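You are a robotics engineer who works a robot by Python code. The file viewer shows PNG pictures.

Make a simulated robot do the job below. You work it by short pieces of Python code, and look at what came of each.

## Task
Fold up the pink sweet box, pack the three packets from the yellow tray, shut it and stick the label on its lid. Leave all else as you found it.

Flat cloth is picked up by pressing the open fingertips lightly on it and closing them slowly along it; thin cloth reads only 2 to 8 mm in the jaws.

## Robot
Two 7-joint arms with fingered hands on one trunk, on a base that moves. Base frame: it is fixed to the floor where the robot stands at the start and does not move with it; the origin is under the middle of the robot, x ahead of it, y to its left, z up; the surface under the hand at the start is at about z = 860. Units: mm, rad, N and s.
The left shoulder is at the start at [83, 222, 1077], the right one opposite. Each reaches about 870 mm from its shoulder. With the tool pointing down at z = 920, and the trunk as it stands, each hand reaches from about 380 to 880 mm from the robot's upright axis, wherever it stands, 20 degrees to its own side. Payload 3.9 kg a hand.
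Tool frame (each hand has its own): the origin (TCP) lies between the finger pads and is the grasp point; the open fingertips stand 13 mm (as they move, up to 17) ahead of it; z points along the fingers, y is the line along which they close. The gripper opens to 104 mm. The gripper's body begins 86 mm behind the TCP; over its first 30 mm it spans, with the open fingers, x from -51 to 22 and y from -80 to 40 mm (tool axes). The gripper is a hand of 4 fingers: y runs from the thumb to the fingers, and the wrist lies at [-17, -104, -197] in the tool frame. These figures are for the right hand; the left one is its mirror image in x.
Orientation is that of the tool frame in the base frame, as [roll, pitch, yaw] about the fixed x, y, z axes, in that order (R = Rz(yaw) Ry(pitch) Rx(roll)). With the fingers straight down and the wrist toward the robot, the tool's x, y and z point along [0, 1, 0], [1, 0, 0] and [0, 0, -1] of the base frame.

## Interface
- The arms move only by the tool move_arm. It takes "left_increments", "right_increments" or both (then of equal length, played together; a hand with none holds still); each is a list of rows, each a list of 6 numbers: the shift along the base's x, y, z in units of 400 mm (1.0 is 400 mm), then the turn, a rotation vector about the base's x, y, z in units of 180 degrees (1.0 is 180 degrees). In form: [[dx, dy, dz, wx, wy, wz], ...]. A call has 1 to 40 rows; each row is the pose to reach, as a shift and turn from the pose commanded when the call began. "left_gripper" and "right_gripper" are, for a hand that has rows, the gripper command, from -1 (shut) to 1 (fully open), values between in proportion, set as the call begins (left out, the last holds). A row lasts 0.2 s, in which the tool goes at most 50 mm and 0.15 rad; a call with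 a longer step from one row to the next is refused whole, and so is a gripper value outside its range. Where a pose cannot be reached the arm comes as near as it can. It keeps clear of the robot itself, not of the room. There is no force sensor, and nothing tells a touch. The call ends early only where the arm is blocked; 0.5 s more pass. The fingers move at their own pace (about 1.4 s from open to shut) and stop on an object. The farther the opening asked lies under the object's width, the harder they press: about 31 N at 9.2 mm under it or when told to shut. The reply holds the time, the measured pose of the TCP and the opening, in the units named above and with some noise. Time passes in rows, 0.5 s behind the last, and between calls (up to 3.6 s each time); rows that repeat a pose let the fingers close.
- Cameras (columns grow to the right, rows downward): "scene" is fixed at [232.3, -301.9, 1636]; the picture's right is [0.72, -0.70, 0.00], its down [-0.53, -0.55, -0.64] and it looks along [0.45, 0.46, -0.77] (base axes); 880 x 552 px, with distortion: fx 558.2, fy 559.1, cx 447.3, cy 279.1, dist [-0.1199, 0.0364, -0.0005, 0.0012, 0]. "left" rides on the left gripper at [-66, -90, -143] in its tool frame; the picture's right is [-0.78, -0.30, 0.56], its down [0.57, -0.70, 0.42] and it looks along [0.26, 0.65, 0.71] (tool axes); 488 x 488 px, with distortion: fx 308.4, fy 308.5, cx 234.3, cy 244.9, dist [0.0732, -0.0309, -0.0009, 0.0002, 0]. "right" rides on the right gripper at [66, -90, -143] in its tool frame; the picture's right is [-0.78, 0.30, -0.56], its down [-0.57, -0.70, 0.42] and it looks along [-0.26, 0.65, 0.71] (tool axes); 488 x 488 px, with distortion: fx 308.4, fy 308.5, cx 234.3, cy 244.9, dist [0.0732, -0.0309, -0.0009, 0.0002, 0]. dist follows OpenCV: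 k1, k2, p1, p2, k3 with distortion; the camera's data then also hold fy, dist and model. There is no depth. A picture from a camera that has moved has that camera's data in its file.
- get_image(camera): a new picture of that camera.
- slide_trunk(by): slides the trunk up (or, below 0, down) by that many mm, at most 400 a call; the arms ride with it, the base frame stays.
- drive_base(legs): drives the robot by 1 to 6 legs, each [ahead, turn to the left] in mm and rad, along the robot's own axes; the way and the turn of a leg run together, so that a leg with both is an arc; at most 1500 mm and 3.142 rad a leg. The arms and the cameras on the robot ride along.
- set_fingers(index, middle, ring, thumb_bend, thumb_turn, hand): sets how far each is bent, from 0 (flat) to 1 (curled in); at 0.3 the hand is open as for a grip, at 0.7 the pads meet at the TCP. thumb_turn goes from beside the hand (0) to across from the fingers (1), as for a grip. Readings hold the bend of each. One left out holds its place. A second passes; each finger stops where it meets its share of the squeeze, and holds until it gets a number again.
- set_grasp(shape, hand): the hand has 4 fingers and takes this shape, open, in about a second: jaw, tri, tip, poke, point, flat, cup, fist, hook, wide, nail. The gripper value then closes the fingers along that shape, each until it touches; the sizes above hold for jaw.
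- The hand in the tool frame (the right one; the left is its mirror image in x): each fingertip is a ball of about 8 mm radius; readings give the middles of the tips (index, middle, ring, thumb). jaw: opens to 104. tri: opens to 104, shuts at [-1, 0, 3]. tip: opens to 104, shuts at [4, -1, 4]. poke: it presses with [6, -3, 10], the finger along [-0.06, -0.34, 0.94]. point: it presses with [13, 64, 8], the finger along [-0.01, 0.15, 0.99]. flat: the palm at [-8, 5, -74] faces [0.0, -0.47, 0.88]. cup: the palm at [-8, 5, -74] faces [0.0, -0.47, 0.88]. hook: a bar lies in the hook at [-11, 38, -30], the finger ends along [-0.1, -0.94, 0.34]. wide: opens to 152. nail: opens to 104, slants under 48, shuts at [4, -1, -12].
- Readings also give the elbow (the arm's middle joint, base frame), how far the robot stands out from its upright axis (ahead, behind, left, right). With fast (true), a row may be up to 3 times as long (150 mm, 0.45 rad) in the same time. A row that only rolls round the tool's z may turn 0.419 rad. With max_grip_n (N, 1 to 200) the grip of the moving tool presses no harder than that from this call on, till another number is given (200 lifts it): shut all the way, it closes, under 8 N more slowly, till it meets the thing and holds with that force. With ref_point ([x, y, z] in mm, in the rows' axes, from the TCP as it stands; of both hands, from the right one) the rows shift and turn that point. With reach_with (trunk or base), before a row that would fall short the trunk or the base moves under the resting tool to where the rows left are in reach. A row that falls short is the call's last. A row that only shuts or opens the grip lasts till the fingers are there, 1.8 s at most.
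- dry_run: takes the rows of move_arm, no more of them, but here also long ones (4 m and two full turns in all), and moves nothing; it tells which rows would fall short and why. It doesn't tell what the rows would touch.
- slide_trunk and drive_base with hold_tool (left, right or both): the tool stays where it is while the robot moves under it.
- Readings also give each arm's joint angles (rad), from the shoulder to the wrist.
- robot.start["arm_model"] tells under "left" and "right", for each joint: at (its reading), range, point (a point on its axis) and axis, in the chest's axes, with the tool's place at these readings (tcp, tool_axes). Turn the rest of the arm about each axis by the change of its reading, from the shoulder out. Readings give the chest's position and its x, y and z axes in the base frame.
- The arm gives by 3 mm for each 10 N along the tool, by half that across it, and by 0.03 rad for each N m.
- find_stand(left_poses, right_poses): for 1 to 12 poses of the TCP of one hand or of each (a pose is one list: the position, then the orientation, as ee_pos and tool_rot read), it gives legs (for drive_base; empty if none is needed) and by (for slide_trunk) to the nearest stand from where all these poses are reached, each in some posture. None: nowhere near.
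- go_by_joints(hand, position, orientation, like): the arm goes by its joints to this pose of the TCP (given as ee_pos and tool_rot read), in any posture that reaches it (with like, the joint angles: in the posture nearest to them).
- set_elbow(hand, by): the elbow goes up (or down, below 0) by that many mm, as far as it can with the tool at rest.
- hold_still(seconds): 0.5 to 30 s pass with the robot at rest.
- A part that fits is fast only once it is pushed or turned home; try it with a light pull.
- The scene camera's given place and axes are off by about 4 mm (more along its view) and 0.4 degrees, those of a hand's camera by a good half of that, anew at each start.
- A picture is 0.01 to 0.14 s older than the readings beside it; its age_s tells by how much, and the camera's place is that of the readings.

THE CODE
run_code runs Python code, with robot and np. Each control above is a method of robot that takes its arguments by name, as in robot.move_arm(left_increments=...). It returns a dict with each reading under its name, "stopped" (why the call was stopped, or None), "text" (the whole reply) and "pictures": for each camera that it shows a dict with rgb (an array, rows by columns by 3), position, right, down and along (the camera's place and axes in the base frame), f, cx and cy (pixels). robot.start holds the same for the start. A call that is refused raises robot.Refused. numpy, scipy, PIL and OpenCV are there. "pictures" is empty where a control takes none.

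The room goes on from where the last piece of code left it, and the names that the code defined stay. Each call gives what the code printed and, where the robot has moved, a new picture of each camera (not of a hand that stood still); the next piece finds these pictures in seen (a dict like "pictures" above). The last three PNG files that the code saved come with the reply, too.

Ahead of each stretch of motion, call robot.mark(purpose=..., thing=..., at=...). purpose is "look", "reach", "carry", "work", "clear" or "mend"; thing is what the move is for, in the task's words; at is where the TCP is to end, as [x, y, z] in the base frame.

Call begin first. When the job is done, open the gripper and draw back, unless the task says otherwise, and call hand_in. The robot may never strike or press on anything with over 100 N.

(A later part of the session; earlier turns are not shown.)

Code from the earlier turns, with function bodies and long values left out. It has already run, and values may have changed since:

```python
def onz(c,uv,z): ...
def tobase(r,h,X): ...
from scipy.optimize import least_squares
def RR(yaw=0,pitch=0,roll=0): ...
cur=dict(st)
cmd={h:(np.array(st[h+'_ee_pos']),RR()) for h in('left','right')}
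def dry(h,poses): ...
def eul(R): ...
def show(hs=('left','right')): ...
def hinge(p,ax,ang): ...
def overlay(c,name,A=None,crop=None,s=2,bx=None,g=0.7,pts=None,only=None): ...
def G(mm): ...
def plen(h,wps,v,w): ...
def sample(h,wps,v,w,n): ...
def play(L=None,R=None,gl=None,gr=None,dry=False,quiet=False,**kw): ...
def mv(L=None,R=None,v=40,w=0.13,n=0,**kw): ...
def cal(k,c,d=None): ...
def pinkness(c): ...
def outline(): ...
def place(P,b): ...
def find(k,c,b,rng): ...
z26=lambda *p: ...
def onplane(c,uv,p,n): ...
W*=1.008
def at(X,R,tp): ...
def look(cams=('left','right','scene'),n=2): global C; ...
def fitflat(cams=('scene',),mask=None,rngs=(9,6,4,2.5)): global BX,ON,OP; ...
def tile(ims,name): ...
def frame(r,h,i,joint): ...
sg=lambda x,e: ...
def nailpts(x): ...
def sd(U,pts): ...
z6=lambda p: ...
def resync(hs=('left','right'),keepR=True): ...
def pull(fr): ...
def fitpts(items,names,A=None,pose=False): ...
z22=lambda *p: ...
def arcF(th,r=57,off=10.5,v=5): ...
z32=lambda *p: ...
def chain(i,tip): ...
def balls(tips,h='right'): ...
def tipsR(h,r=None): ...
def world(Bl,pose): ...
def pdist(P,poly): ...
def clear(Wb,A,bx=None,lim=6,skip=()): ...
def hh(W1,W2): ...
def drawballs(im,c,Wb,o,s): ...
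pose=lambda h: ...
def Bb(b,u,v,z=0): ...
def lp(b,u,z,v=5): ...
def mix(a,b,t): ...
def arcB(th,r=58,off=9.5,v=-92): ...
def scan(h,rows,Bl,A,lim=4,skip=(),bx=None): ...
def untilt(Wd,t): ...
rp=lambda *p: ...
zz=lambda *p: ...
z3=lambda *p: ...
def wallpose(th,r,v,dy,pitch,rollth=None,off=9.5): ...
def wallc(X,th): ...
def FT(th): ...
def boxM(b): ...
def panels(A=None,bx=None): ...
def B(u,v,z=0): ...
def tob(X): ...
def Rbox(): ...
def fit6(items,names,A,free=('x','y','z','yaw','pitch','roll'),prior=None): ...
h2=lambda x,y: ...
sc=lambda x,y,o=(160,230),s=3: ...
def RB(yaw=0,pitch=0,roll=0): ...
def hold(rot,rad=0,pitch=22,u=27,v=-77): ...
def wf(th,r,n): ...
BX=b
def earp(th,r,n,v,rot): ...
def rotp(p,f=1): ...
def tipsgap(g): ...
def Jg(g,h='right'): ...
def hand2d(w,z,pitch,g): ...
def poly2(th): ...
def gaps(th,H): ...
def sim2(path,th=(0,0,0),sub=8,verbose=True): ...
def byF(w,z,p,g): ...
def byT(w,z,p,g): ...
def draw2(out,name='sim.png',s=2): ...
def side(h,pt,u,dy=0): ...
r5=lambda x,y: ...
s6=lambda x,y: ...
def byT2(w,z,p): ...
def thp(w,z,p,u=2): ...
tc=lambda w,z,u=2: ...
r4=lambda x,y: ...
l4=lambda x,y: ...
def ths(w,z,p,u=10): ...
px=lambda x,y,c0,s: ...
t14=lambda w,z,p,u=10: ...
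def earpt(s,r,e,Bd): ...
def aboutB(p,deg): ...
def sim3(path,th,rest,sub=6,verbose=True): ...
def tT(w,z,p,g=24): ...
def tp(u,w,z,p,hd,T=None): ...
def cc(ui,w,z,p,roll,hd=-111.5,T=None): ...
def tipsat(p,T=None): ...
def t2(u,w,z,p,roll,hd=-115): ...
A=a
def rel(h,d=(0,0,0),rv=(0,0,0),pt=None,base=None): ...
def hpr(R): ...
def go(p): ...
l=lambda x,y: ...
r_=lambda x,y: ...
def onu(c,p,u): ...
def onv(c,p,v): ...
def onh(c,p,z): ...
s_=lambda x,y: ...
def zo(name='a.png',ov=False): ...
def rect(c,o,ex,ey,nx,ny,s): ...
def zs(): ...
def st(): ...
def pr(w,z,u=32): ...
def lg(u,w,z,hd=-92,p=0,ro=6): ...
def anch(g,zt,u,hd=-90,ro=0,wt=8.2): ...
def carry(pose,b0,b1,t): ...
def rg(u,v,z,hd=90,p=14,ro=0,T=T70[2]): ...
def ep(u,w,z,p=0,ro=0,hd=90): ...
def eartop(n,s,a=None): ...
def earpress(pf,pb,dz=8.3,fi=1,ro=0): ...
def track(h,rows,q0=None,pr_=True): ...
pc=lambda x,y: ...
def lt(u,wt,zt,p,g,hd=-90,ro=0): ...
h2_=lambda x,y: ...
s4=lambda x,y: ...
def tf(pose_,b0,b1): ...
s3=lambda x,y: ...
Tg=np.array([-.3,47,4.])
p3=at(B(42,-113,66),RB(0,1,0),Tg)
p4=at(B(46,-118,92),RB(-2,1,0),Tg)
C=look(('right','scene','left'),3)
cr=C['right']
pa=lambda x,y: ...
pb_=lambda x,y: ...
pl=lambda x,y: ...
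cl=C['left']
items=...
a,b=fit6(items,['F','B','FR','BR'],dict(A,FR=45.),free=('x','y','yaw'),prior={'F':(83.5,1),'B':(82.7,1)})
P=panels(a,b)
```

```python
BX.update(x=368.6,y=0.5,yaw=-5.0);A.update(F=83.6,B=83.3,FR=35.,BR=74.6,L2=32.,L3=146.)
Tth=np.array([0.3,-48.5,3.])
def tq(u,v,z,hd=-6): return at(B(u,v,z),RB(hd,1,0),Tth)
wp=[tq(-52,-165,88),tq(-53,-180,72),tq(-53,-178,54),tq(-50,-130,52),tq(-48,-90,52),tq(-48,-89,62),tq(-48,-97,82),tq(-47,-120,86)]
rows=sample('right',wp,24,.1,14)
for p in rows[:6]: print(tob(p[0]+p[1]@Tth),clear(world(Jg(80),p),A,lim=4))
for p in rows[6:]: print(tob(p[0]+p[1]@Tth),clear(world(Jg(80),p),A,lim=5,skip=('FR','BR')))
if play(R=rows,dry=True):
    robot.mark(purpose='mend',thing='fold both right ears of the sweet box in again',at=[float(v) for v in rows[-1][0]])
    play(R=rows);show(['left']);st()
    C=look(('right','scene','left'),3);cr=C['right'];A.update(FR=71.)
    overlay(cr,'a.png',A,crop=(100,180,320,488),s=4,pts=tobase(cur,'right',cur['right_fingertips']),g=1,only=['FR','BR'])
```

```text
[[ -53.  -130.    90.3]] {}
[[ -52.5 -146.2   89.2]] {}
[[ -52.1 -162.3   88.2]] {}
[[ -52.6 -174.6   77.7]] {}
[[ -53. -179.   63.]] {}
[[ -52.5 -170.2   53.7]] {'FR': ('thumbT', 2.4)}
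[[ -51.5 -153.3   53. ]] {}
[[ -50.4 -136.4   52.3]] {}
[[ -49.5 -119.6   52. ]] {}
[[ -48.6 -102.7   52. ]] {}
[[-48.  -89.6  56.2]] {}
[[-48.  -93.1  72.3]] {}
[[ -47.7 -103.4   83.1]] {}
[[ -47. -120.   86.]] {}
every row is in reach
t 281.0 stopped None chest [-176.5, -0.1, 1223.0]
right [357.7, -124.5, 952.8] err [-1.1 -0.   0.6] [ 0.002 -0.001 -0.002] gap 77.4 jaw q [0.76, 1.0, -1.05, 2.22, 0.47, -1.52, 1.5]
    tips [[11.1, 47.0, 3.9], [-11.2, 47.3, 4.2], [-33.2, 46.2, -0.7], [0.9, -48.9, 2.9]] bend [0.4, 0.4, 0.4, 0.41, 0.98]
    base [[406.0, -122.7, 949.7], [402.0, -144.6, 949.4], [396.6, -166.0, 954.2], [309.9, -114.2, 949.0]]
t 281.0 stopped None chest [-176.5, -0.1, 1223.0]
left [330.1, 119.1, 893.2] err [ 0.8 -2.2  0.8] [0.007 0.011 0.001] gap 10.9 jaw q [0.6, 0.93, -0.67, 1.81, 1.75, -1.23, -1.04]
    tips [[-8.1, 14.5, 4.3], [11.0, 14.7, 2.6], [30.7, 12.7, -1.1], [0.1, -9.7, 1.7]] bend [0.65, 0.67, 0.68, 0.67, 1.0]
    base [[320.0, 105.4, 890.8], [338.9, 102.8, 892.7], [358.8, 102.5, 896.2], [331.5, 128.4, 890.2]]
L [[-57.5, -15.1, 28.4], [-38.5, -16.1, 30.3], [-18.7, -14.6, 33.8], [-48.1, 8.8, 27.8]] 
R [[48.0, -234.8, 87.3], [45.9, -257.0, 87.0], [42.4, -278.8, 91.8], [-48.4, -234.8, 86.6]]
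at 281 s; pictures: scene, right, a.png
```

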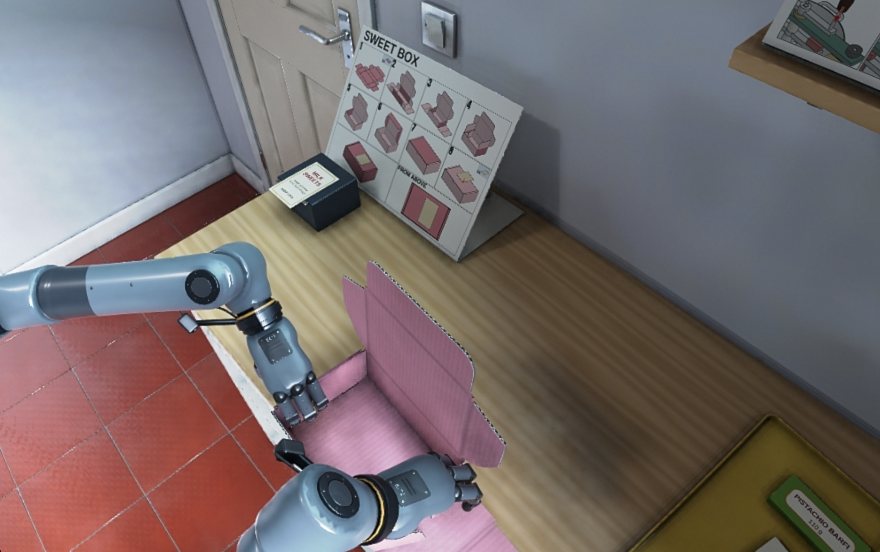

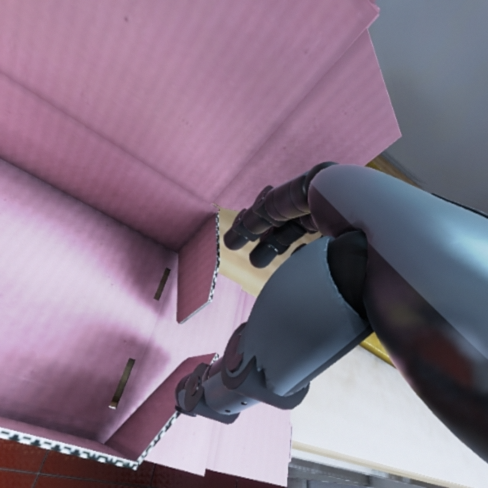

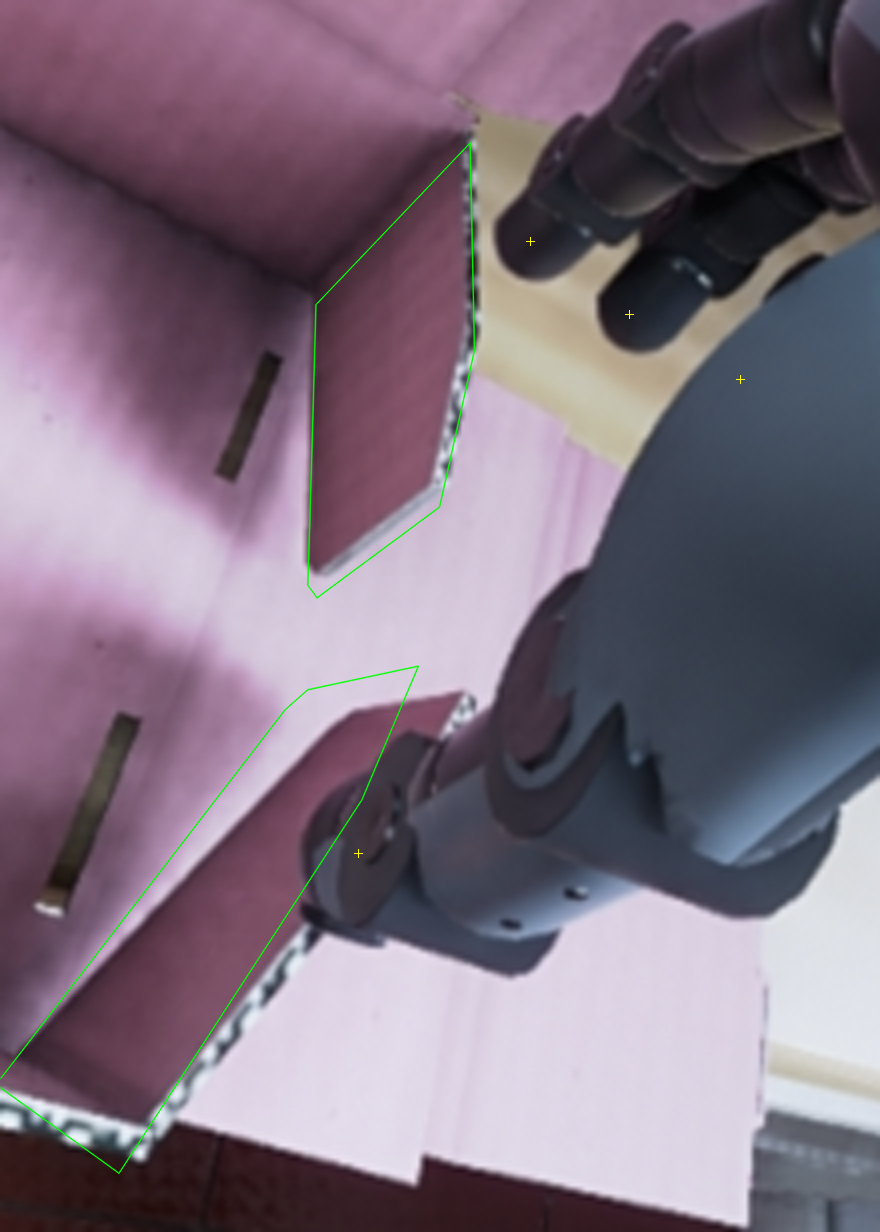

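```python
pc=lambda x,y:px(x,y,(100,180),4)
items=[(cr,'BR',5,pc(472,133)),(cr,'BR',4,pc(473,330)),(cr,'BR',3,pc(440,485)),(cr,'BR',2,pc(322,575)),(cr,'FR',3,pc(468,694)),(cr,'FR',5,pc(150,1135)),(cr,'BR',0,pc(316,293)),(cr,'R1',1,pc(418,1184)),(cr,'R1',2,pc(567,425))]
a,b=fit6(items,['F','B','FR','BR'],dict(A,FR=65.),free=('x','y','yaw'),prior={'F':(83.6,.5),'B':(83.2,.5)})
P=panels(a,b);pts={n:P[n][5]+(P[n][4]-P[n][5])*36/46 for n in('FR','BR')};print(pts)
print([onz(cr,pc(*p),929).round(1) for p in((200,1068),(305,938))],[onz(cr,pc(*p),929.6).round(1) for p in((473,200),(474,310))])
print(onz(cr,pc(536,238),949.7),onz(cr,pc(638,310),949.4))
```

```text
{'F': 83.9, 'B': 83.0, 'FR': 62.5, 'BR': 75.9} {'x': 369.9, 'y': -0.4, 'z': 862.4, 'yaw': -4.1, 'pitch': 0.0, 'roll': 0.0} res [1.2 0.6 0.2 1.4 0.7 0.5 0.5 2.5 1.9]
{'FR': array([ 312.28425607, -124.80775116,  929.06403631]), 'BR': array([ 408.07318487, -123.74675116,  929.83056468])}
[array([[ 288.4, -109.4,  929. ]]), array([[ 303.2, -118.9,  929. ]])] [array([[ 425.8, -120.2,  929.6]]), array([[ 402.8, -124.8,  929.6]])]
[[ 407.22171891 -123.8056292   949.7       ]] [[ 403.8438814  -146.36242337  949.4       ]]
at 281 s; pictures: none, as the robot has not moved
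```

```python
BX.update(x=368.8,y=0.4,yaw=-4.5);A.update(F=83.8,B=83.1,FR=62.5,BR=75.9)
pf=np.array([311.0,-123.6,929.1]);pb2=np.array([406.8,-122.6,929.8])
Tn=np.array([[10.9,46.8,4.3],[-11.3,47.6,4.8],[-34,47.6,.5],[0.5,-48.3,3.]])
x=least_squares(lambda x:RR(x[0],x[1],0)@(Tn[0]-Tn[3])-(pb2-pf),[0,0]).x;print(x)
Pl2=at(pf+[0,0,8.3],RR(x[0],x[1],0),Tn[3])
robot.mark(purpose='work',thing='press both right ears to hold the front and back walls',at=[float(v) for v in Pl2[0]])
play(R=[(Pl2[0]+[0,0,dz],Pl2[1]) for dz in(7,3,0,-2.5,-4.5)]);st()
C=look(('right',),3);cr=C['right']
overlay(cr,'a.png',None,crop=(110,190,310,470),s=4,pts=tobase(cur,'right',cur['right_fingertips']),g=1)
```

```text
[-5.6425176   1.20429327]
t 282.6 stopped None chest [-176.7, 0.2, 1223.1]
right [359.3, -129.7, 939.4] err [ 0.4 -0.9  2.5] [ 0.001  0.007 -0.004] gap 80.0 jaw q [0.73, 1.03, -1.05, 2.21, 0.46, -1.41, 1.42]
    tips [[11.1, 47.0, 3.9], [-11.2, 47.3, 4.2], [-33.2, 46.2, -0.7], [-1.3, -49.1, 3.1]] bend [0.4, 0.4, 0.4, 0.39, 0.99]
    base [[407.2, -123.5, 936.1], [405.3, -145.7, 935.8], [401.8, -167.5, 940.7], [310.4, -126.0, 935.6]]
L [[-56.8, -13.7, 29.9], [-37.7, -13.5, 29.7], [-17.5, -12.7, 33.6], [-47.2, 9.6, 27.7]] 
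R [[48.0, -235.9, 73.7], [47.8, -258.2, 73.4], [46.1, -280.2, 78.3], [-48.3, -246.0, 73.2]]
at 283 s; pictures: scene, right, a.png
```

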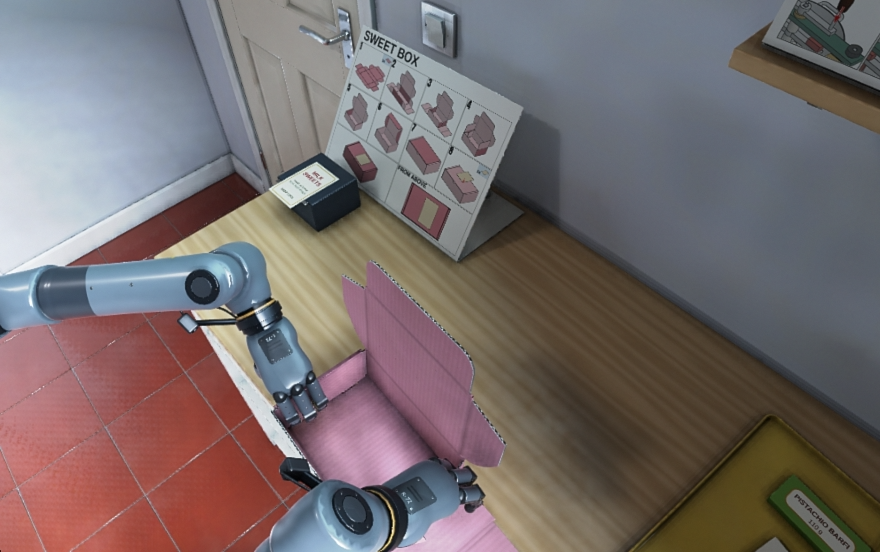

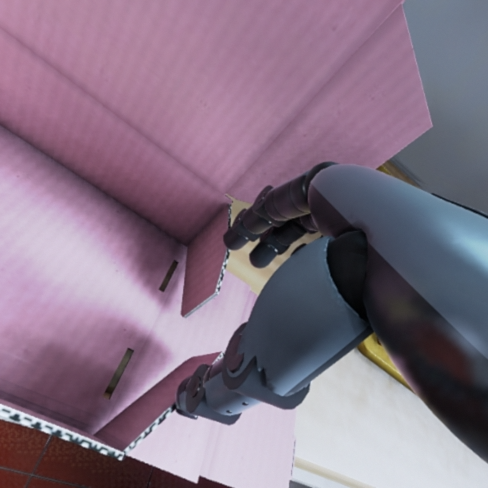

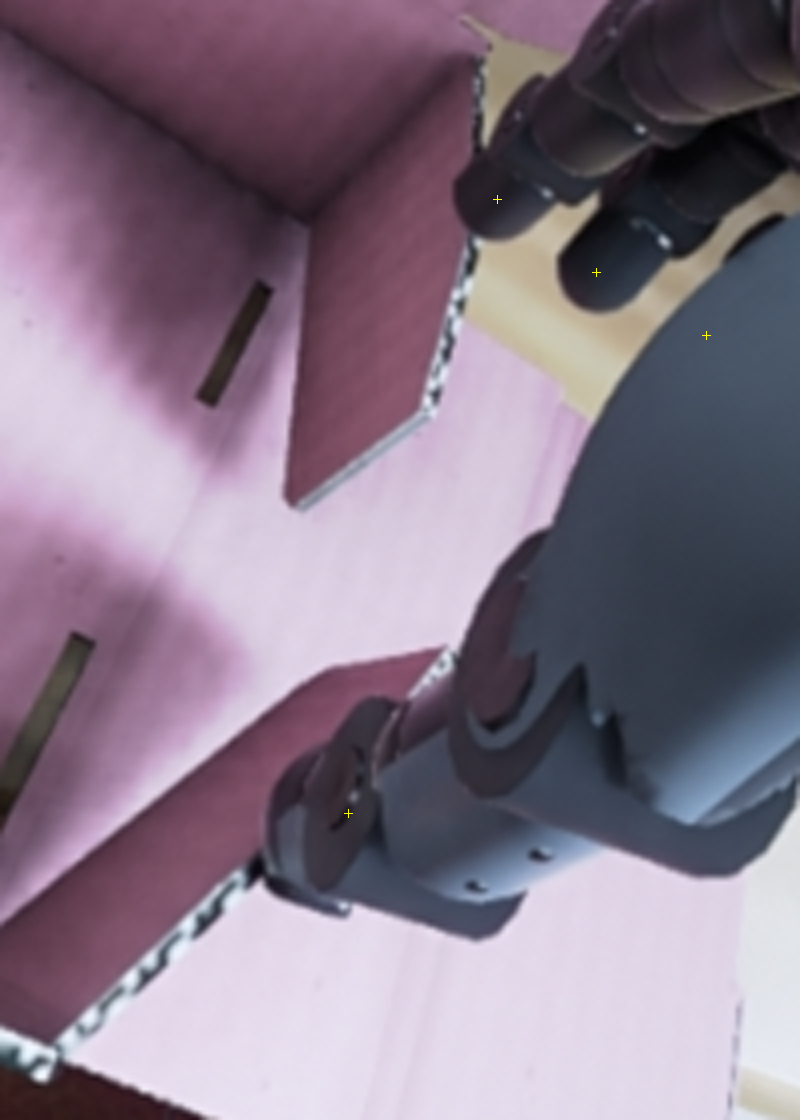

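```python
pc=lambda x,y:px(x,y,(110,190),4)
e=[onz(cr,pc(*p),928.6)[0] for p in((75,1035),(240,880))];print(e)
d=(e[1]-e[0])/np.linalg.norm(e[1]-e[0]);nrm=np.array([-d[1],d[0],0])
pth=tobase(cur,'right',[[0,-48.5,3.]])[0]+[1.5,-1.4,0];print(pth,(pth-e[0])@nrm,(pth-e[0])@d)
e=[onz(cr,pc(*p),929.3)[0] for p in((478,110),(469,280))];print(e)
d=(e[1]-e[0])/np.linalg.norm(e[1]-e[0]);nrm=np.array([-d[1],d[0],0])
pi_=onz(cr,pc(494,200),936.1)[0];print(pi_,(pi_-e[0])@nrm)
```

```text
[array([ 283.50981326, -105.57081205,  928.6       ]), array([ 301.40232991, -118.0955823 ,  928.6       ])]
[ 312.6010444  -126.12779817  935.74105374] -0.15820211955484603 35.62112265562742
[array([ 429.68313311, -118.2053631 ,  929.3       ]), array([ 394.53489652, -125.58569124,  929.3       ])]
[ 406.71000969 -122.94973872  936.1       ] -0.07776064514629709
at 283 s; pictures: none, as the robot has not moved
```

```python
p0,R0_=cmd['left'];tt=tob(p0+R0_@[0.1,-9.7,1.7])[0]-[0,W,0];print(tt,hpr(Rbox().T@R0_))
Lp=at(B(tt[0],W+10.2,30),R0_,tipsgap(44)[3])
robot.mark(purpose='mend',thing='left inner wall of the sweet box: ease it off the ears',at=[float(v) for v in Lp[0]])
play(L=[(p0+(Lp[0]-p0)*t,R0_) for t in(.25,.6,.9,1)],gl=44);show(['right']);st()
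C=look();A.update(L2=55.,L3=85.,L1=88.,FR=60.)
overlay(C['right'],'a.png',A,s=2,only=['FR','BR','F','B']);overlay(C['scene'],'b.png',A,crop=(230,300,430,500),s=5,only=['L1','L2','L3','F','B'])
```

```text
[-48.1    11.384  27.   ] (np.float64(-89.00000000000001), np.float64(8.000000000000005), np.float64(1.0000000000000142))
t 283.9 stopped None chest [-176.5, 0.4, 1221.8]
left [325.3, 97.2, 900.6] err [-1.  -1.8  0.9] [0.007 0.01  0.003] gap 44.5 jaw q [0.62, 0.91, -0.69, 1.84, 1.72, -1.21, -0.98]
    tips [[-9.9, 31.7, 3.5], [11.1, 29.7, 4.2], [32.1, 28.2, -0.6], [0.1, -30.3, 3.0]] bend [0.52, 0.53, 0.55, 0.53, 1.0]
    base [[311.1, 67.0, 901.3], [332.2, 66.0, 900.5], [353.3, 65.2, 905.2], [329.5, 126.5, 893.6]]
t 283.9 stopped None chest [-176.5, 0.4, 1221.8]
right [359.5, -128.0, 940.4] err [0.6 0.8 3.5] [ 0.001  0.005 -0.004] gap 78.0 jaw q [0.73, 1.03, -1.05, 2.21, 0.46, -1.41, 1.42]
    tips [[11.1, 47.0, 3.9], [-11.2, 47.3, 4.2], [-33.2, 46.2, -0.7], [0.0, -46.9, 2.8]] bend [0.4, 0.4, 0.4, 0.4, 0.99]
    base [[407.4, -121.8, 937.2], [405.5, -144.0, 936.9], [402.0, -165.8, 941.8], [312.9, -123.2, 936.9]]
L [[-62.7, -53.6, 38.9], [-41.6, -52.9, 38.1], [-20.6, -52.0, 42.8], [-49.1, 7.3, 31.2]] 
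R [[48.1, -234.2, 74.8], [47.9, -256.5, 74.5], [46.2, -278.4, 79.4], [-46.0, -243.0, 74.5]]
at 284 s; pictures: scene, left, a.png, b.png
```

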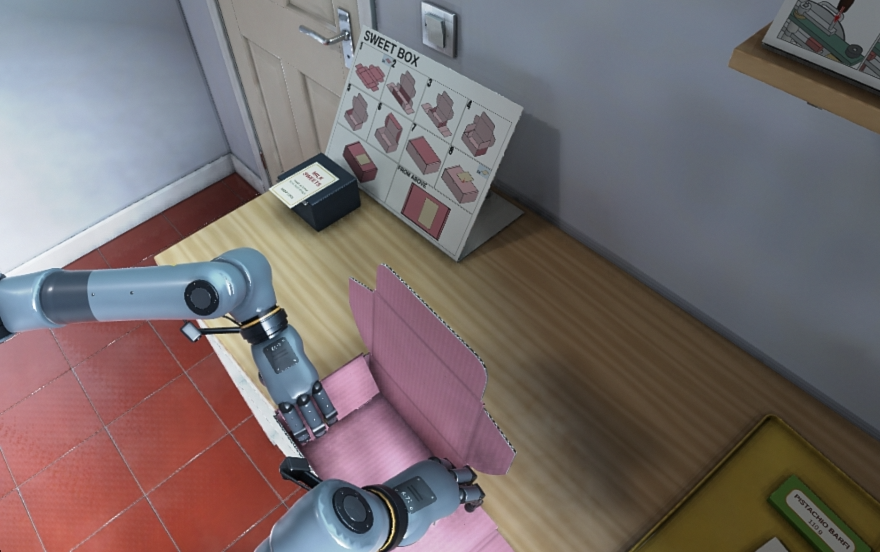

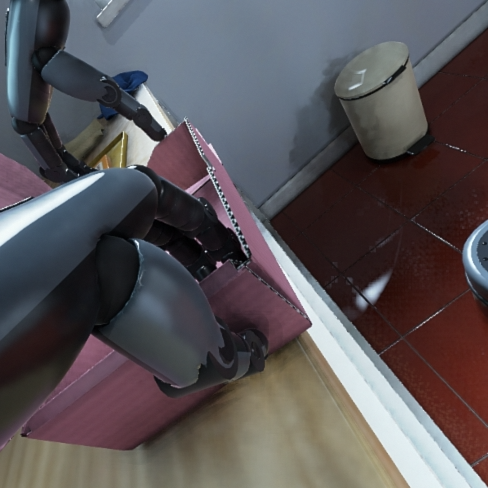

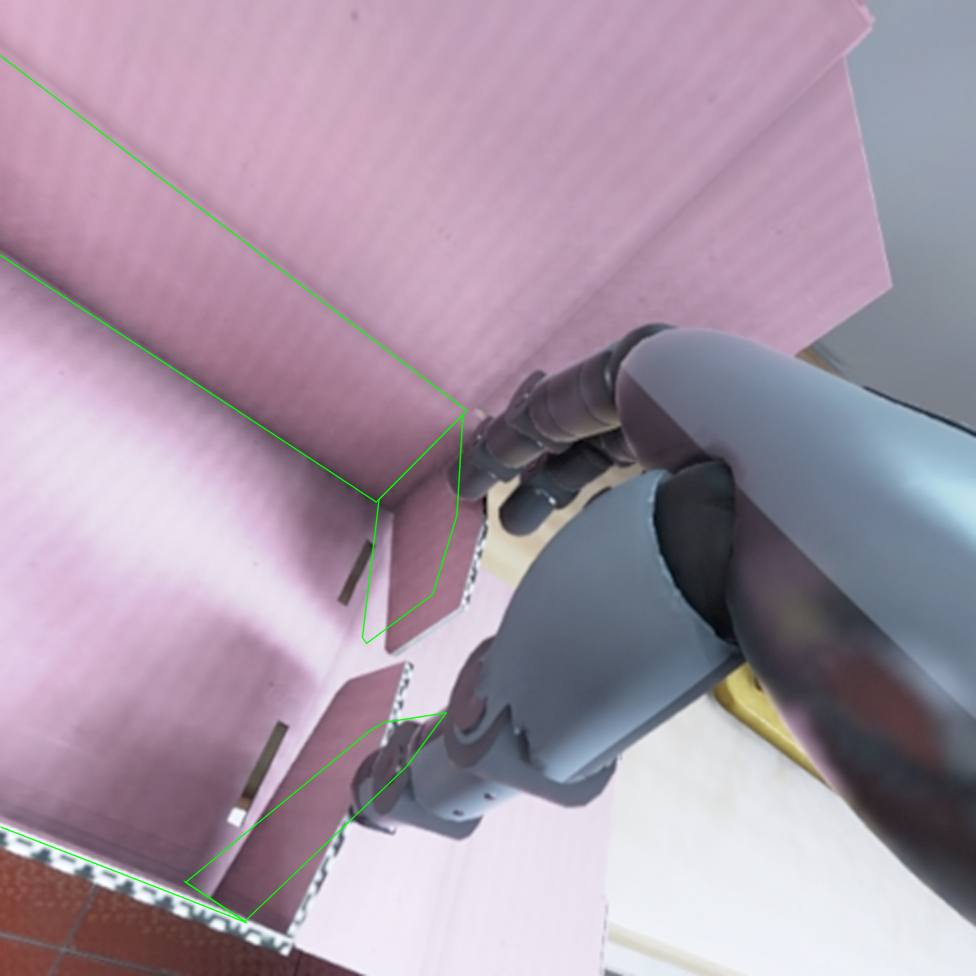

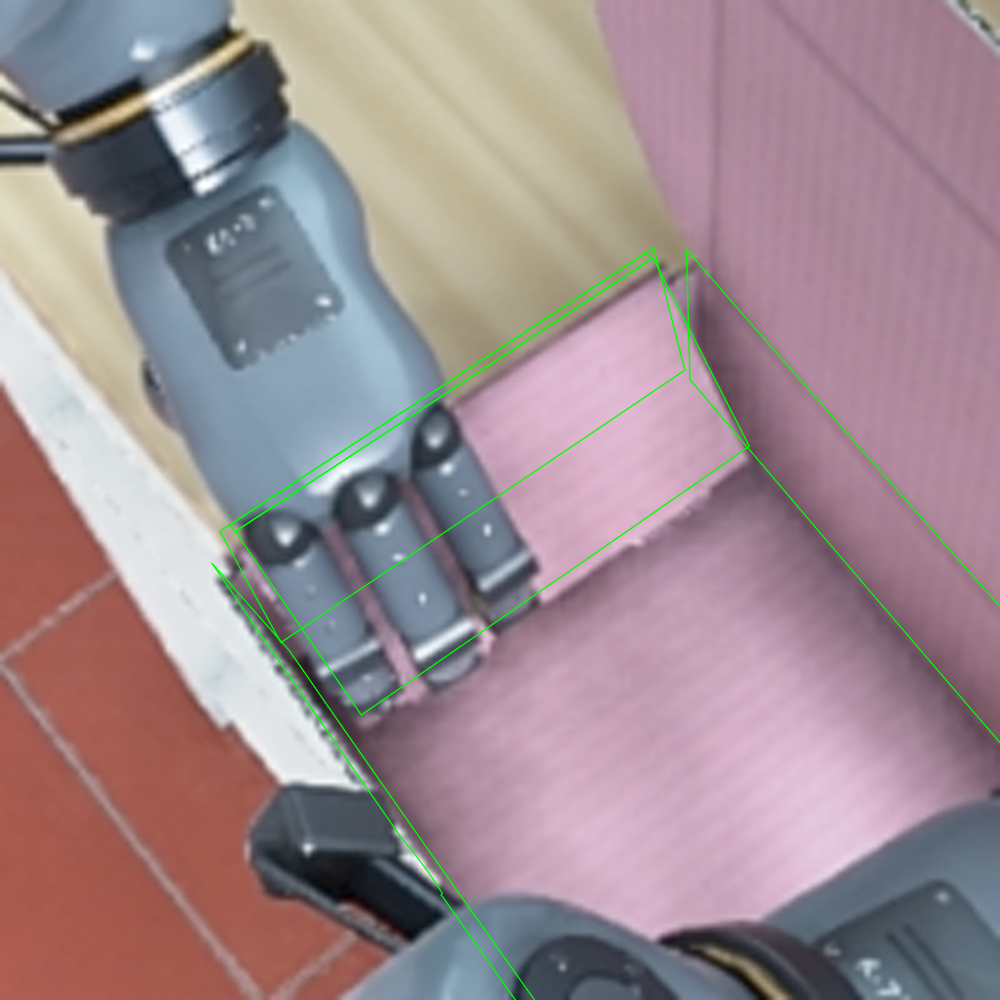

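```python
C=look(n=3);cr=C['right'];cl=C['left'];cs=C['scene']
overlay(cr,'a.png',None,crop=(110,190,310,488),s=4,pts=tobase(cur,'right',cur['right_fingertips']),g=1)
overlay(cl,'b.png',None,crop=(0,100,330,470),s=3,g=.55)
```

```text
at 284 s; pictures: a.png, b.png
```

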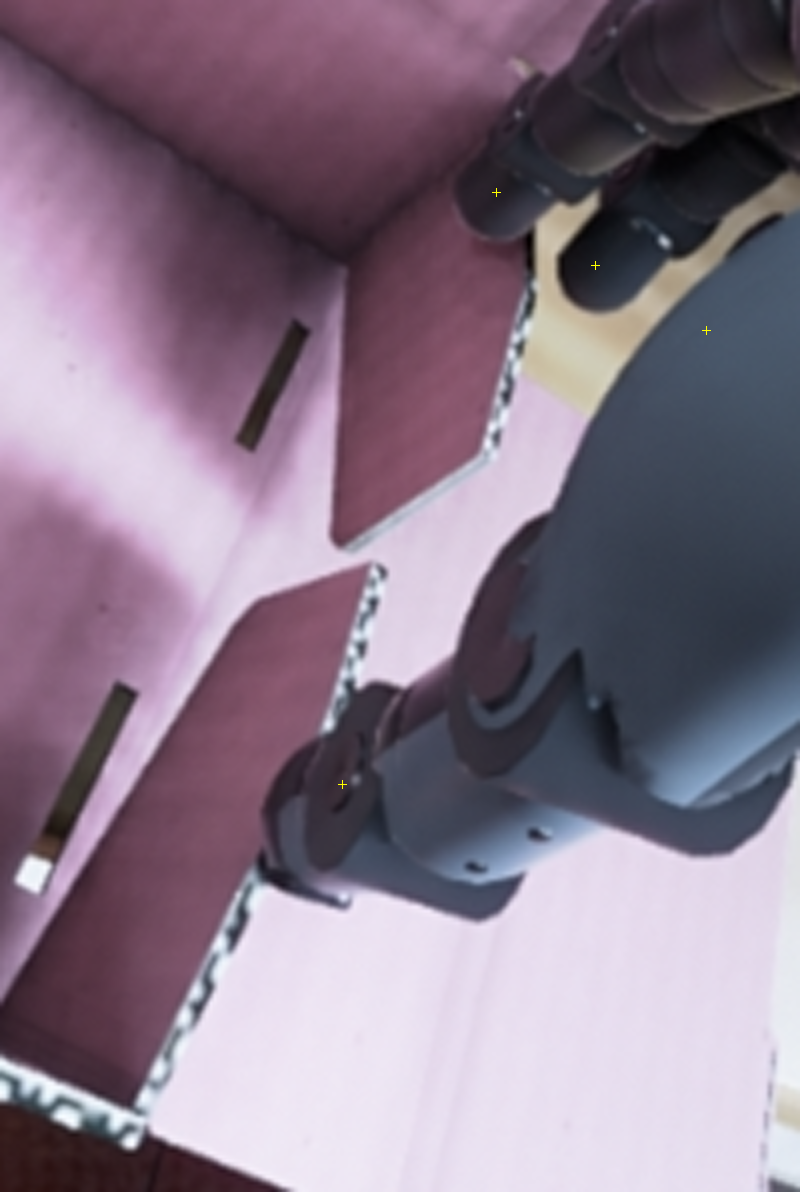

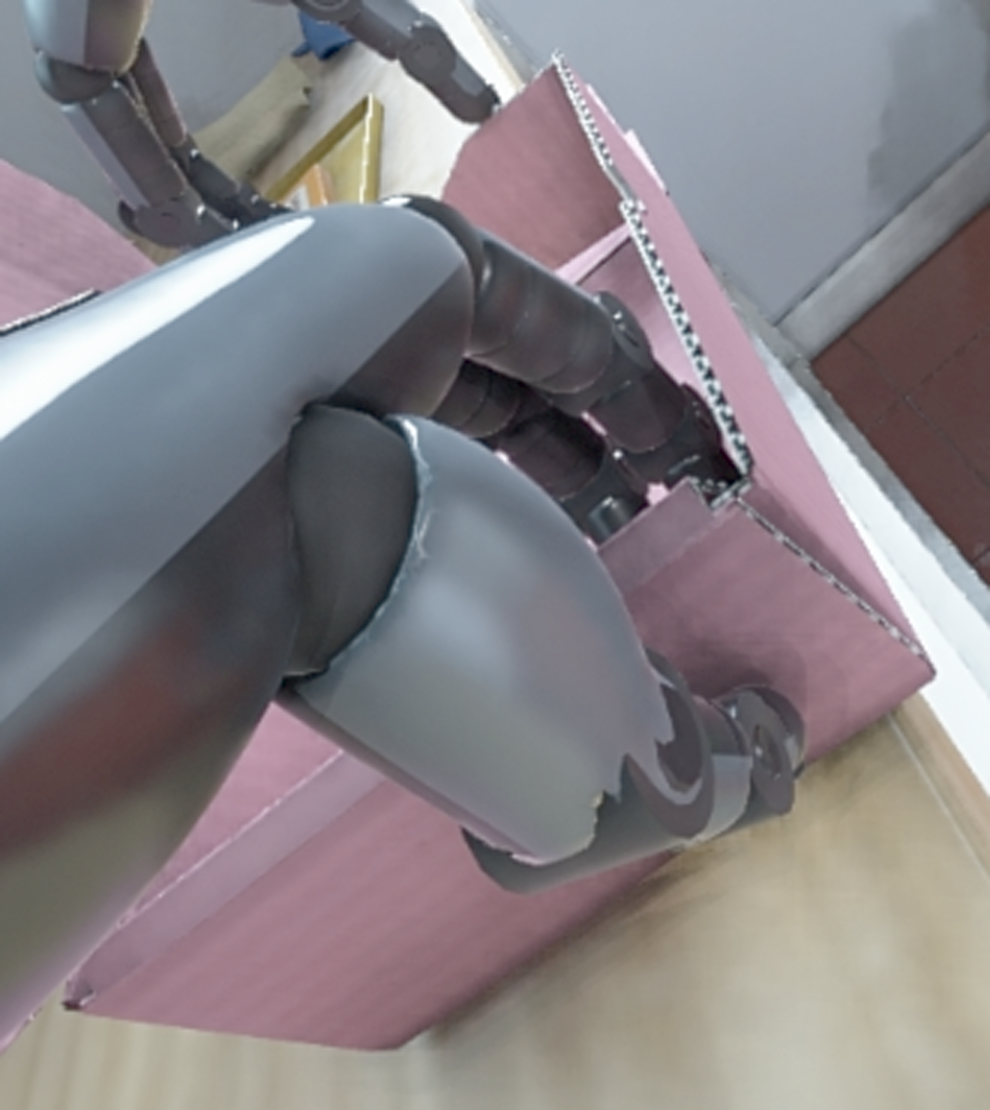

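```python
pl=lambda x,y:px(x,y,(0,100),3)
items=[(cr,'BR',4,pc(528,285)),(cr,'BR',3,pc(488,455)),(cr,'BR',2,pc(345,548)),(cr,'FR',3,pc(376,567)),(cr,'FR',5,pc(143,1112)),(cr,'BR',0,pc(347,265)),(cr,'FR',2,pc(256,602)),
(cl,'L1',0,pl(935,674)),(cl,'L1',3,pl(398,1049)),(cl,'L1',1,pl(735,502)),(cl,'L1',2,pl(66,1004)),(cl,'F',2,pl(747,474)),(cl,'F',8,pl(557,54))]
a,b=fit6(items,['F','B','FR','BR','L1'],dict(A,FR=80.),free=('x','y','yaw'))
print('right only');a2,b2=fit6(items[:7],['F','B','FR','BR'],dict(A,FR=80.),free=('x','y','yaw'))
def offs(a,b):
    P=panels(a,b);o=[]
    for n,T in(('FR',[0,-48,3.]),('BR',[10.9,47,4.])):
        X=tobase(cur,'right',[T])[0]+[1.0,-1.0,0];d=P[n][4]-P[n][5];d/=np.linalg.norm(d);h=np.array([d[0],d[1],0]);h/=np.linalg.norm(h);nr=np.array([-h[1],h[0],0]);nr*=np.sign(nr[1])
        e=X-P[n][5];s_=e@h/np.hypot(d[0],d[1]);print(n,'s',s_.round(1),'inward',(e@nr).round(1),'above',(e[2]-s_*d[2]).round(1))
offs(a2,b2)
```

```text
{'F': 85.1, 'B': 80.6, 'FR': 84.3, 'BR': 76.8, 'L1': 89.5} {'x': 367.9, 'y': -10.6, 'z': 862.4, 'yaw': -4.9, 'pitch': 0.0, 'roll': 0.0} res [ 1.8  2.1  0.6  3.2  0.4  3.2  2.6  1.4  6.   5.9 15.6  6.   0.5]
right only
{'F': 86.1, 'B': 80.1, 'FR': 82.9, 'BR': 75.2} {'x': 364.4, 'y': -8.8, 'z': 862.4, 'yaw': -3.7, 'pitch': 0.0, 'roll': 0.0} res [1.  2.1 1.2 1.8 0.2 0.3 1. ]
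FR s 34.7 inward -2.5 above 8.3
BR s 32.6 inward 9.2 above 6.4
at 284 s; pictures: none, as the robot has not moved
```

```python
BX.update(x=365.8,y=-9.3,yaw=-4.2);A.update(F=85.8,B=80.2,FR=83.,BR=75.5,L1=89.5)
P=panels(a2,b2);tgt=P['BR'][5]+(P['BR'][4]-P['BR'][5])*33/46+[-1,1,0];Xi=tobase(cur,'right',[[10.9,47,4.]])[0];Xt=tobase(cur,'right',[[0,-48,3.]])[0];print(tgt,Xi,Xt)
dh=np.degrees(np.arctan2(*(tgt-Xt)[[1,0]])-np.arctan2(*(Xi-Xt)[[1,0]]));dp=np.degrees((tgt[2]+7.6-Xi[2])/96);print(dh,dp)
h0,p0_,r0_=hpr(cmd['right'][1]);Xc=cmd['right'][0]+cmd['right'][1]@[0,-48,3.];print(h0,p0_,Xc)
f=lambda dh_,dp_,dz=0:at(Xc+[0,0,dz],RR(h0+dh_,p0_+dp_,0),[0,-48,3.])
robot.mark(purpose='mend',thing='set the index back on the right back ear',at=[float(v) for v in f(dh,dp)[0]])
play(R=[f(0,dp+3.5,1),f(dh*.6,dp+4,1),f(dh,dp+3.5,1),f(dh,dp+1.5,.5),f(dh,dp-.6,-.5)]);st()
C=look(('right',),3);cr=C['right']
overlay(cr,'a.png',None,crop=(110,190,310,488),s=4,pts=tobase(cur,'right',cur['right_fingertips']),g=1)
```

```text
[ 408.75496263 -131.08289647  930.78809855] [ 407.42675529 -121.98627639  937.13331127] [ 311.80572015 -123.07986049  936.65194764]
-5.374236949017505 0.7488959933398831
-1.4425175958918381 1.2042932745374915 [ 311.24931977 -124.12706726  932.9063052 ]
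t 286.0 stopped None chest [-178.6, -0.0, 1220.3]
right [358.3, -129.4, 939.0] err [-0.5  0.4  2.5] [-0.002  0.005  0.002] gap 78.5 jaw q [0.74, 1.03, -1.06, 2.21, 0.46, -1.42, 1.44]
    tips [[11.1, 47.0, 3.9], [-11.2, 47.3, 4.2], [-33.2, 46.2, -0.7], [-0.4, -48.5, 3.4]] bend [0.4, 0.4, 0.4, 0.4, 0.99]
    base [[406.3, -123.9, 935.9], [404.0, -146.1, 935.7], [400.3, -167.8, 940.7], [310.2, -124.2, 934.7]]
L [[-60.6, -42.3, 38.4], [-39.2, -39.5, 38.4], [-19.9, -37.7, 42.4], [-47.0, 11.6, 33.2]] 
R [[48.8, -226.7, 73.5], [48.2, -249.0, 73.3], [46.0, -270.9, 78.3], [-47.1, -234.0, 72.3]]
at 286 s; pictures: scene, a.png
```

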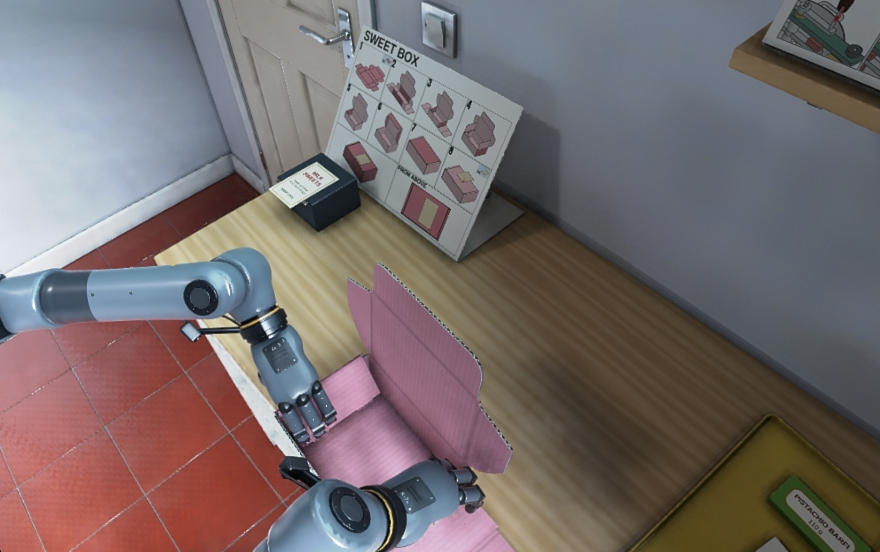

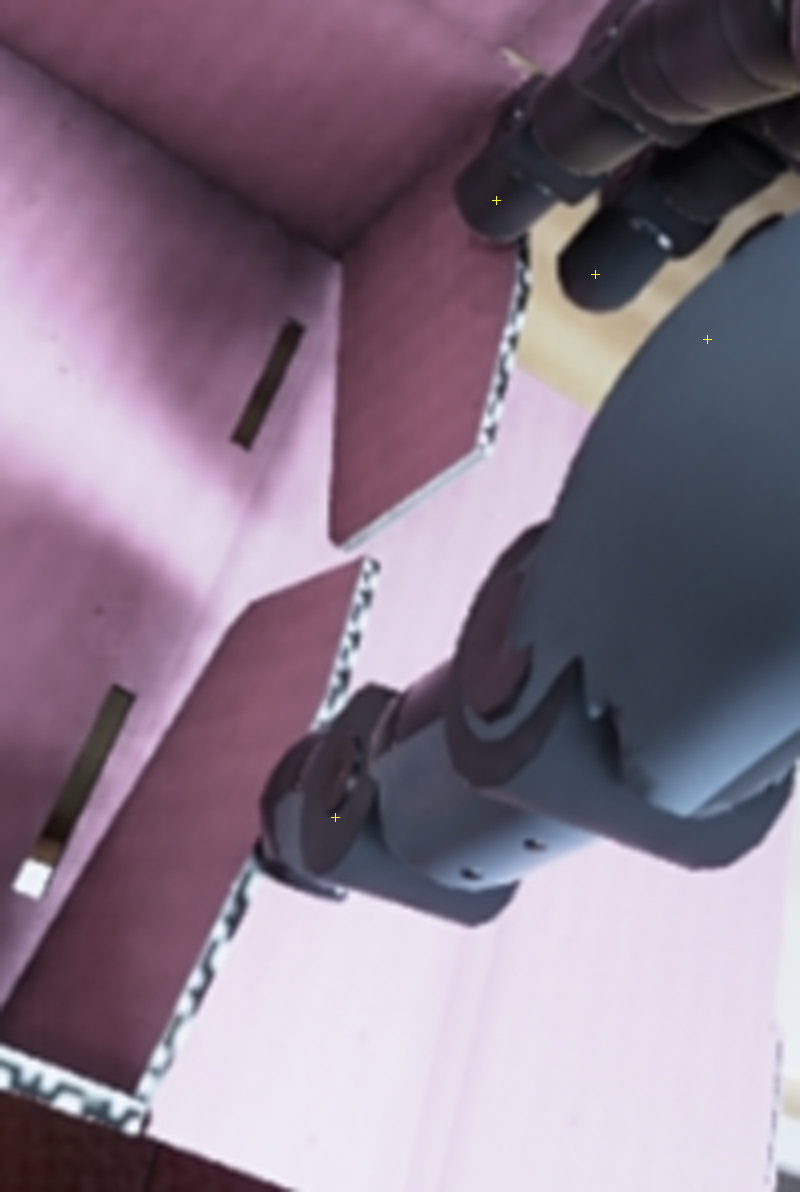

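```python
items=[(cr,'BR',4,pc(522,280)),(cr,'BR',3,pc(484,450)),(cr,'BR',2,pc(342,548)),(cr,'FR',3,pc(370,560)),(cr,'FR',5,pc(143,1103)),(cr,'BR',0,pc(341,262)),(cr,'FR',2,pc(252,603))]
a2,b2=fit6(items,['F','B','FR','BR'],A,free=('x','y','yaw'));offs(a2,b2)
P=panels(a2,b2);tgt=P['BR'][5]+(P['BR'][4]-P['BR'][5])*33/46+[-1,1,0];Xi=tobase(cur,'right',[[10.9,47,4.]])[0];Xt=tobase(cur,'right',[[0,-48,3.]])[0];print(tgt,Xi,Xt)
dh=np.degrees(np.arctan2(*(tgt-Xt)[[1,0]])-np.arctan2(*(Xi-Xt)[[1,0]]));dp=np.degrees((tgt[2]+7.6-Xi[2])/96);print(dh,dp)
h0,p0_,r0_=hpr(cmd['right'][1]);Xc=cmd['right'][0]+cmd['right'][1]@[0,-48,3.];print(h0,p0_,Xc)
f=lambda dh_,dp_,dz=0:at(Xc+[0,0,dz],RB(h0+dh_,p0_+dp_,0),[0,-48,3.])
play(R=[f(0,dp+3,1),f(dh*.6,dp+3.5,1),f(dh,dp+3,1),f(dh,dp+1.2,.5),f(dh,dp-.8,0)]);st()
C=look(('right',),3);cr=C['right']
overlay(cr,'a.png',None,crop=(110,190,310,488),s=4,pts=tobase(cur,'right',cur['right_fingertips']),g=1)
```

```text
{'F': 87.2, 'B': 80.3, 'FR': 82.6, 'BR': 75.0} {'x': 365.5, 'y': -8.5, 'z': 862.4, 'yaw': -4.2, 'pitch': 0.0, 'roll': 0.0} res [1.1 1.5 0.9 1.5 0.2 0.4 0.5]
FR s 32.5 inward -4.2 above 7.3
BR s 34.1 inward 7.4 above 5.0
[ 408.67231957 -131.15600159  930.71126966] [ 406.31467253 -124.06829705  935.84180984] [ 310.68929507 -123.82557605  935.10814007]
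-4.133080690555951 1.4738502626925458
-2.616754544909344 1.3531892678773747 [ 311.24931977 -124.12706726  932.4063052 ]
t 287.5 stopped None chest [-178.1, 0.3, 1220.3]
right [357.9, -131.2, 939.9] err [-0.3  2.   2.8] [-0.003  0.007 -0.001] gap 79.2 jaw q [0.73, 1.01, -1.06, 2.21, 0.43, -1.49, 1.5]
    tips [[11.1, 47.0, 3.9], [-11.2, 47.3, 4.2], [-33.2, 46.2, -0.7], [-0.4, -48.5, 3.4]] bend [0.4, 0.4, 0.4, 0.39, 0.99]
    base [[406.2, -129.3, 937.3], [402.3, -151.2, 937.1], [396.9, -172.6, 942.1], [310.3, -122.4, 935.1]]
L [[-60.7, -41.2, 38.6], [-39.3, -38.4, 38.6], [-20.0, -36.6, 42.6], [-47.1, 12.7, 33.4]] 
R [[49.1, -232.1, 74.9], [46.8, -254.3, 74.7], [43.0, -276.0, 79.7], [-47.0, -232.2, 72.7]]
at 287 s; pictures: scene, right, a.png
```

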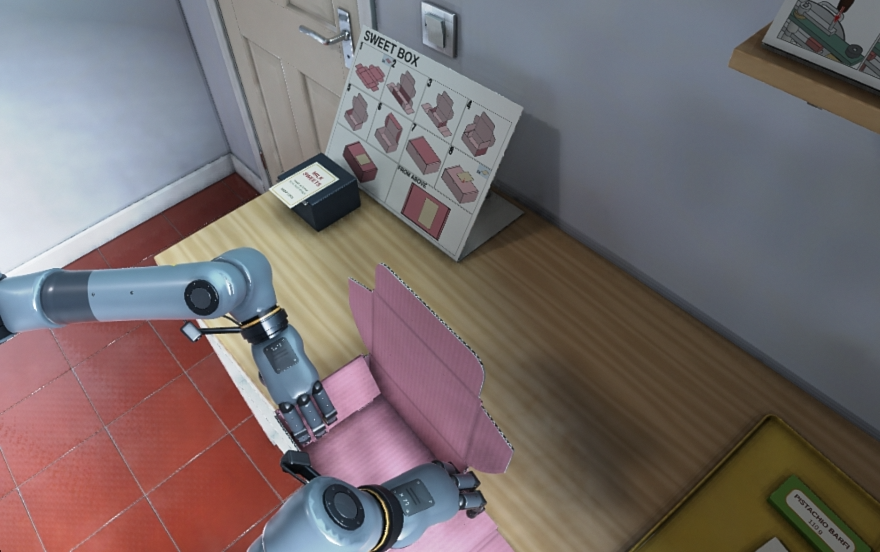

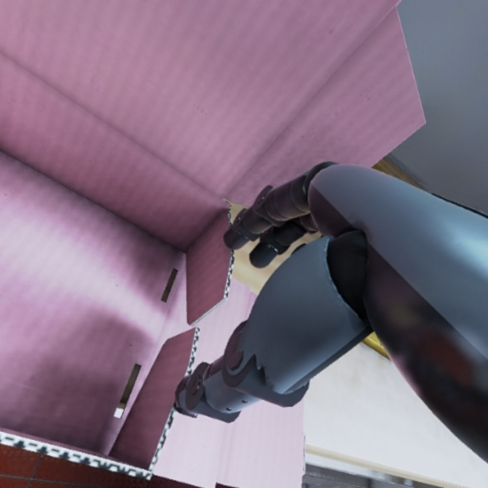

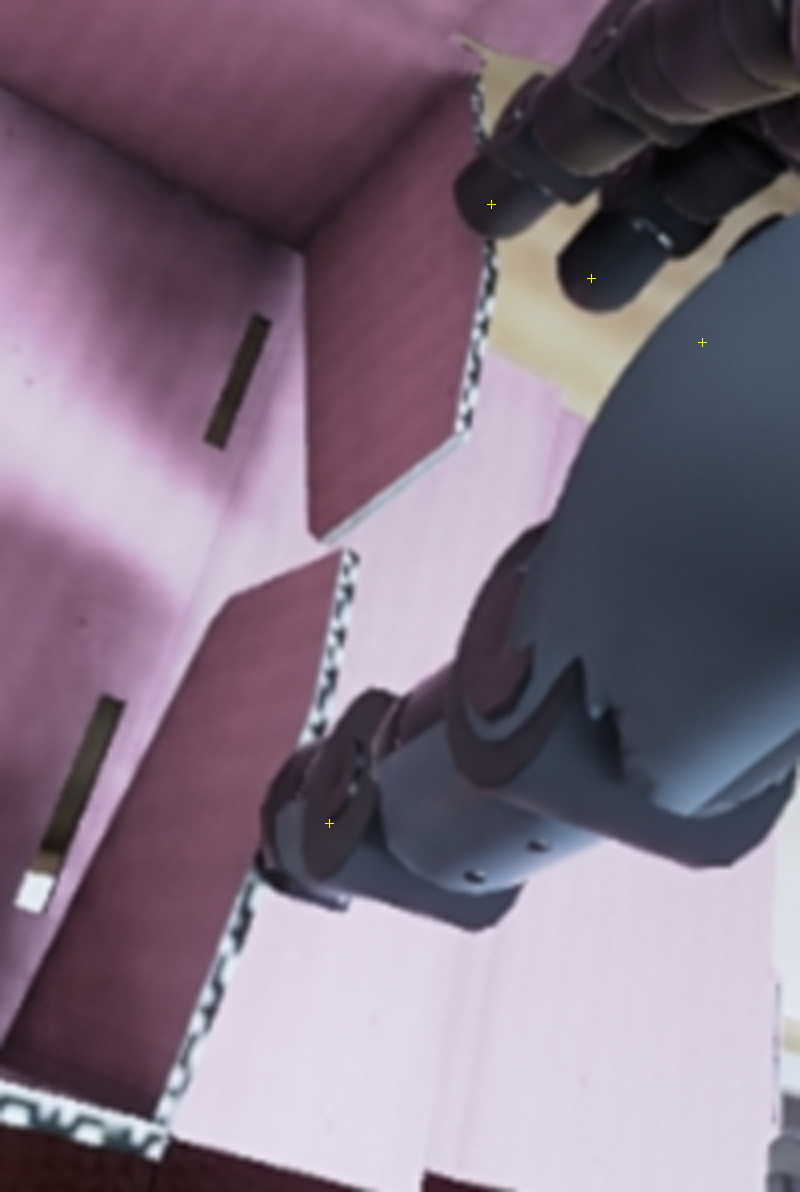

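```python
items=[(cr,'BR',5,pc(478,72)),(cr,'BR',4,pc(489,268)),(cr,'BR',3,pc(462,434)),(cr,'BR',2,pc(322,541)),(cr,'FR',3,pc(350,552)),(cr,'FR',5,pc(165,1122)),(cr,'BR',0,pc(305,250)),(cr,'FR',2,pc(232,598)),(cr,'FR',4,pc(320,720))]
a2,b2=fit6(items,['F','B','FR','BR'],A,free=('x','y','yaw'));offs(a2,b2)
```

```text
{'F': 86.6, 'B': 80.0, 'FR': 84.0, 'BR': 75.8} {'x': 367.2, 'y': -8.7, 'z': 862.4, 'yaw': -4.6, 'pitch': 0.0, 'roll': 0.0} res [0.9 0.9 0.8 0.9 0.9 1.2 0.9 0.4 6.9]
FR s 32.2 inward -3.6 above 7.5
BR s 36.2 inward 2.4 above 6.1
at 287 s; pictures: none, as the robot has not moved
```

```python
BX.update(x=366.3,y=-8.2,yaw=-4.5)
h0,p0_,r0_=hpr(cmd['right'][1]);pc0=cmd['right'][0]
Mb=Rbox()
f=lambda t,dz:(pc0+Mb@np.array([-4.*t,0.5*t,-3.7*t-dz]),RB(h0+.5*t,p0_-2.0*t,0))
robot.mark(purpose='work',thing='pull the front and back walls upright by their right ears',at=[float(v) for v in f(1,2)[0]])
play(R=[f(.35,2),f(.8,2),f(1,2.2),f(1,2.2)],gr=61.5,max_grip_n=4);show(['left']);st()
C=look(n=3);cr=C['right']
overlay(cr,'a.png',None,crop=(110,190,310,488),s=4,pts=tobase(cur,'right',cur['right_fingertips']),g=1)
overlay(C['scene'],'b.png',dict(A,F=90,B=90),crop=(200,200,520,552),s=3)
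```

```text
t 288.8 stopped None chest [-177.9, -0.4, 1221.0]
right [355.8, -129.5, 938.0] err [1.5 2.9 6.8] [0.001 0.001 0.005] gap 59.1 jaw q [0.72, 1.01, -1.05, 2.21, 0.46, -1.48, 1.48]
    tips [[10.8, 35.4, 3.4], [-10.7, 37.7, 3.8], [-33.1, 39.0, -0.3], [-1.2, -39.3, 3.4]] bend [0.48, 0.47, 0.46, 0.47, 1.0]
    base [[392.6, -125.1, 934.6], [391.0, -146.7, 934.2], [388.3, -169.0, 938.2], [316.9, -123.7, 934.6]]
t 288.8 stopped None chest [-177.9, -0.4, 1221.0]
left [325.0, 97.8, 901.3] err [-1.3 -1.2  1.6] [0.005 0.01  0.003] gap 38.4 jaw q [0.62, 0.91, -0.68, 1.84, 1.72, -1.21, -0.98]
    tips [[-10.0, 30.2, 4.4], [11.2, 26.0, 3.9], [30.4, 23.5, -0.3], [0.3, -26.3, 2.4]] bend [0.53, 0.56, 0.59, 0.56, 1.0]
    base [[310.9, 68.9, 901.0], [332.5, 70.2, 901.0], [351.9, 70.6, 905.0], [328.9, 123.2, 895.4]]
L [[-61.3, -42.8, 38.6], [-39.8, -39.9, 38.6], [-20.5, -37.9, 42.6], [-47.6, 12.7, 33.0]] 
R [[35.3, -229.9, 72.2], [35.5, -251.5, 71.8], [34.6, -274.0, 75.8], [-40.2, -234.4, 72.2]]
at 289 s; pictures: scene, right, a.png, b.png
```

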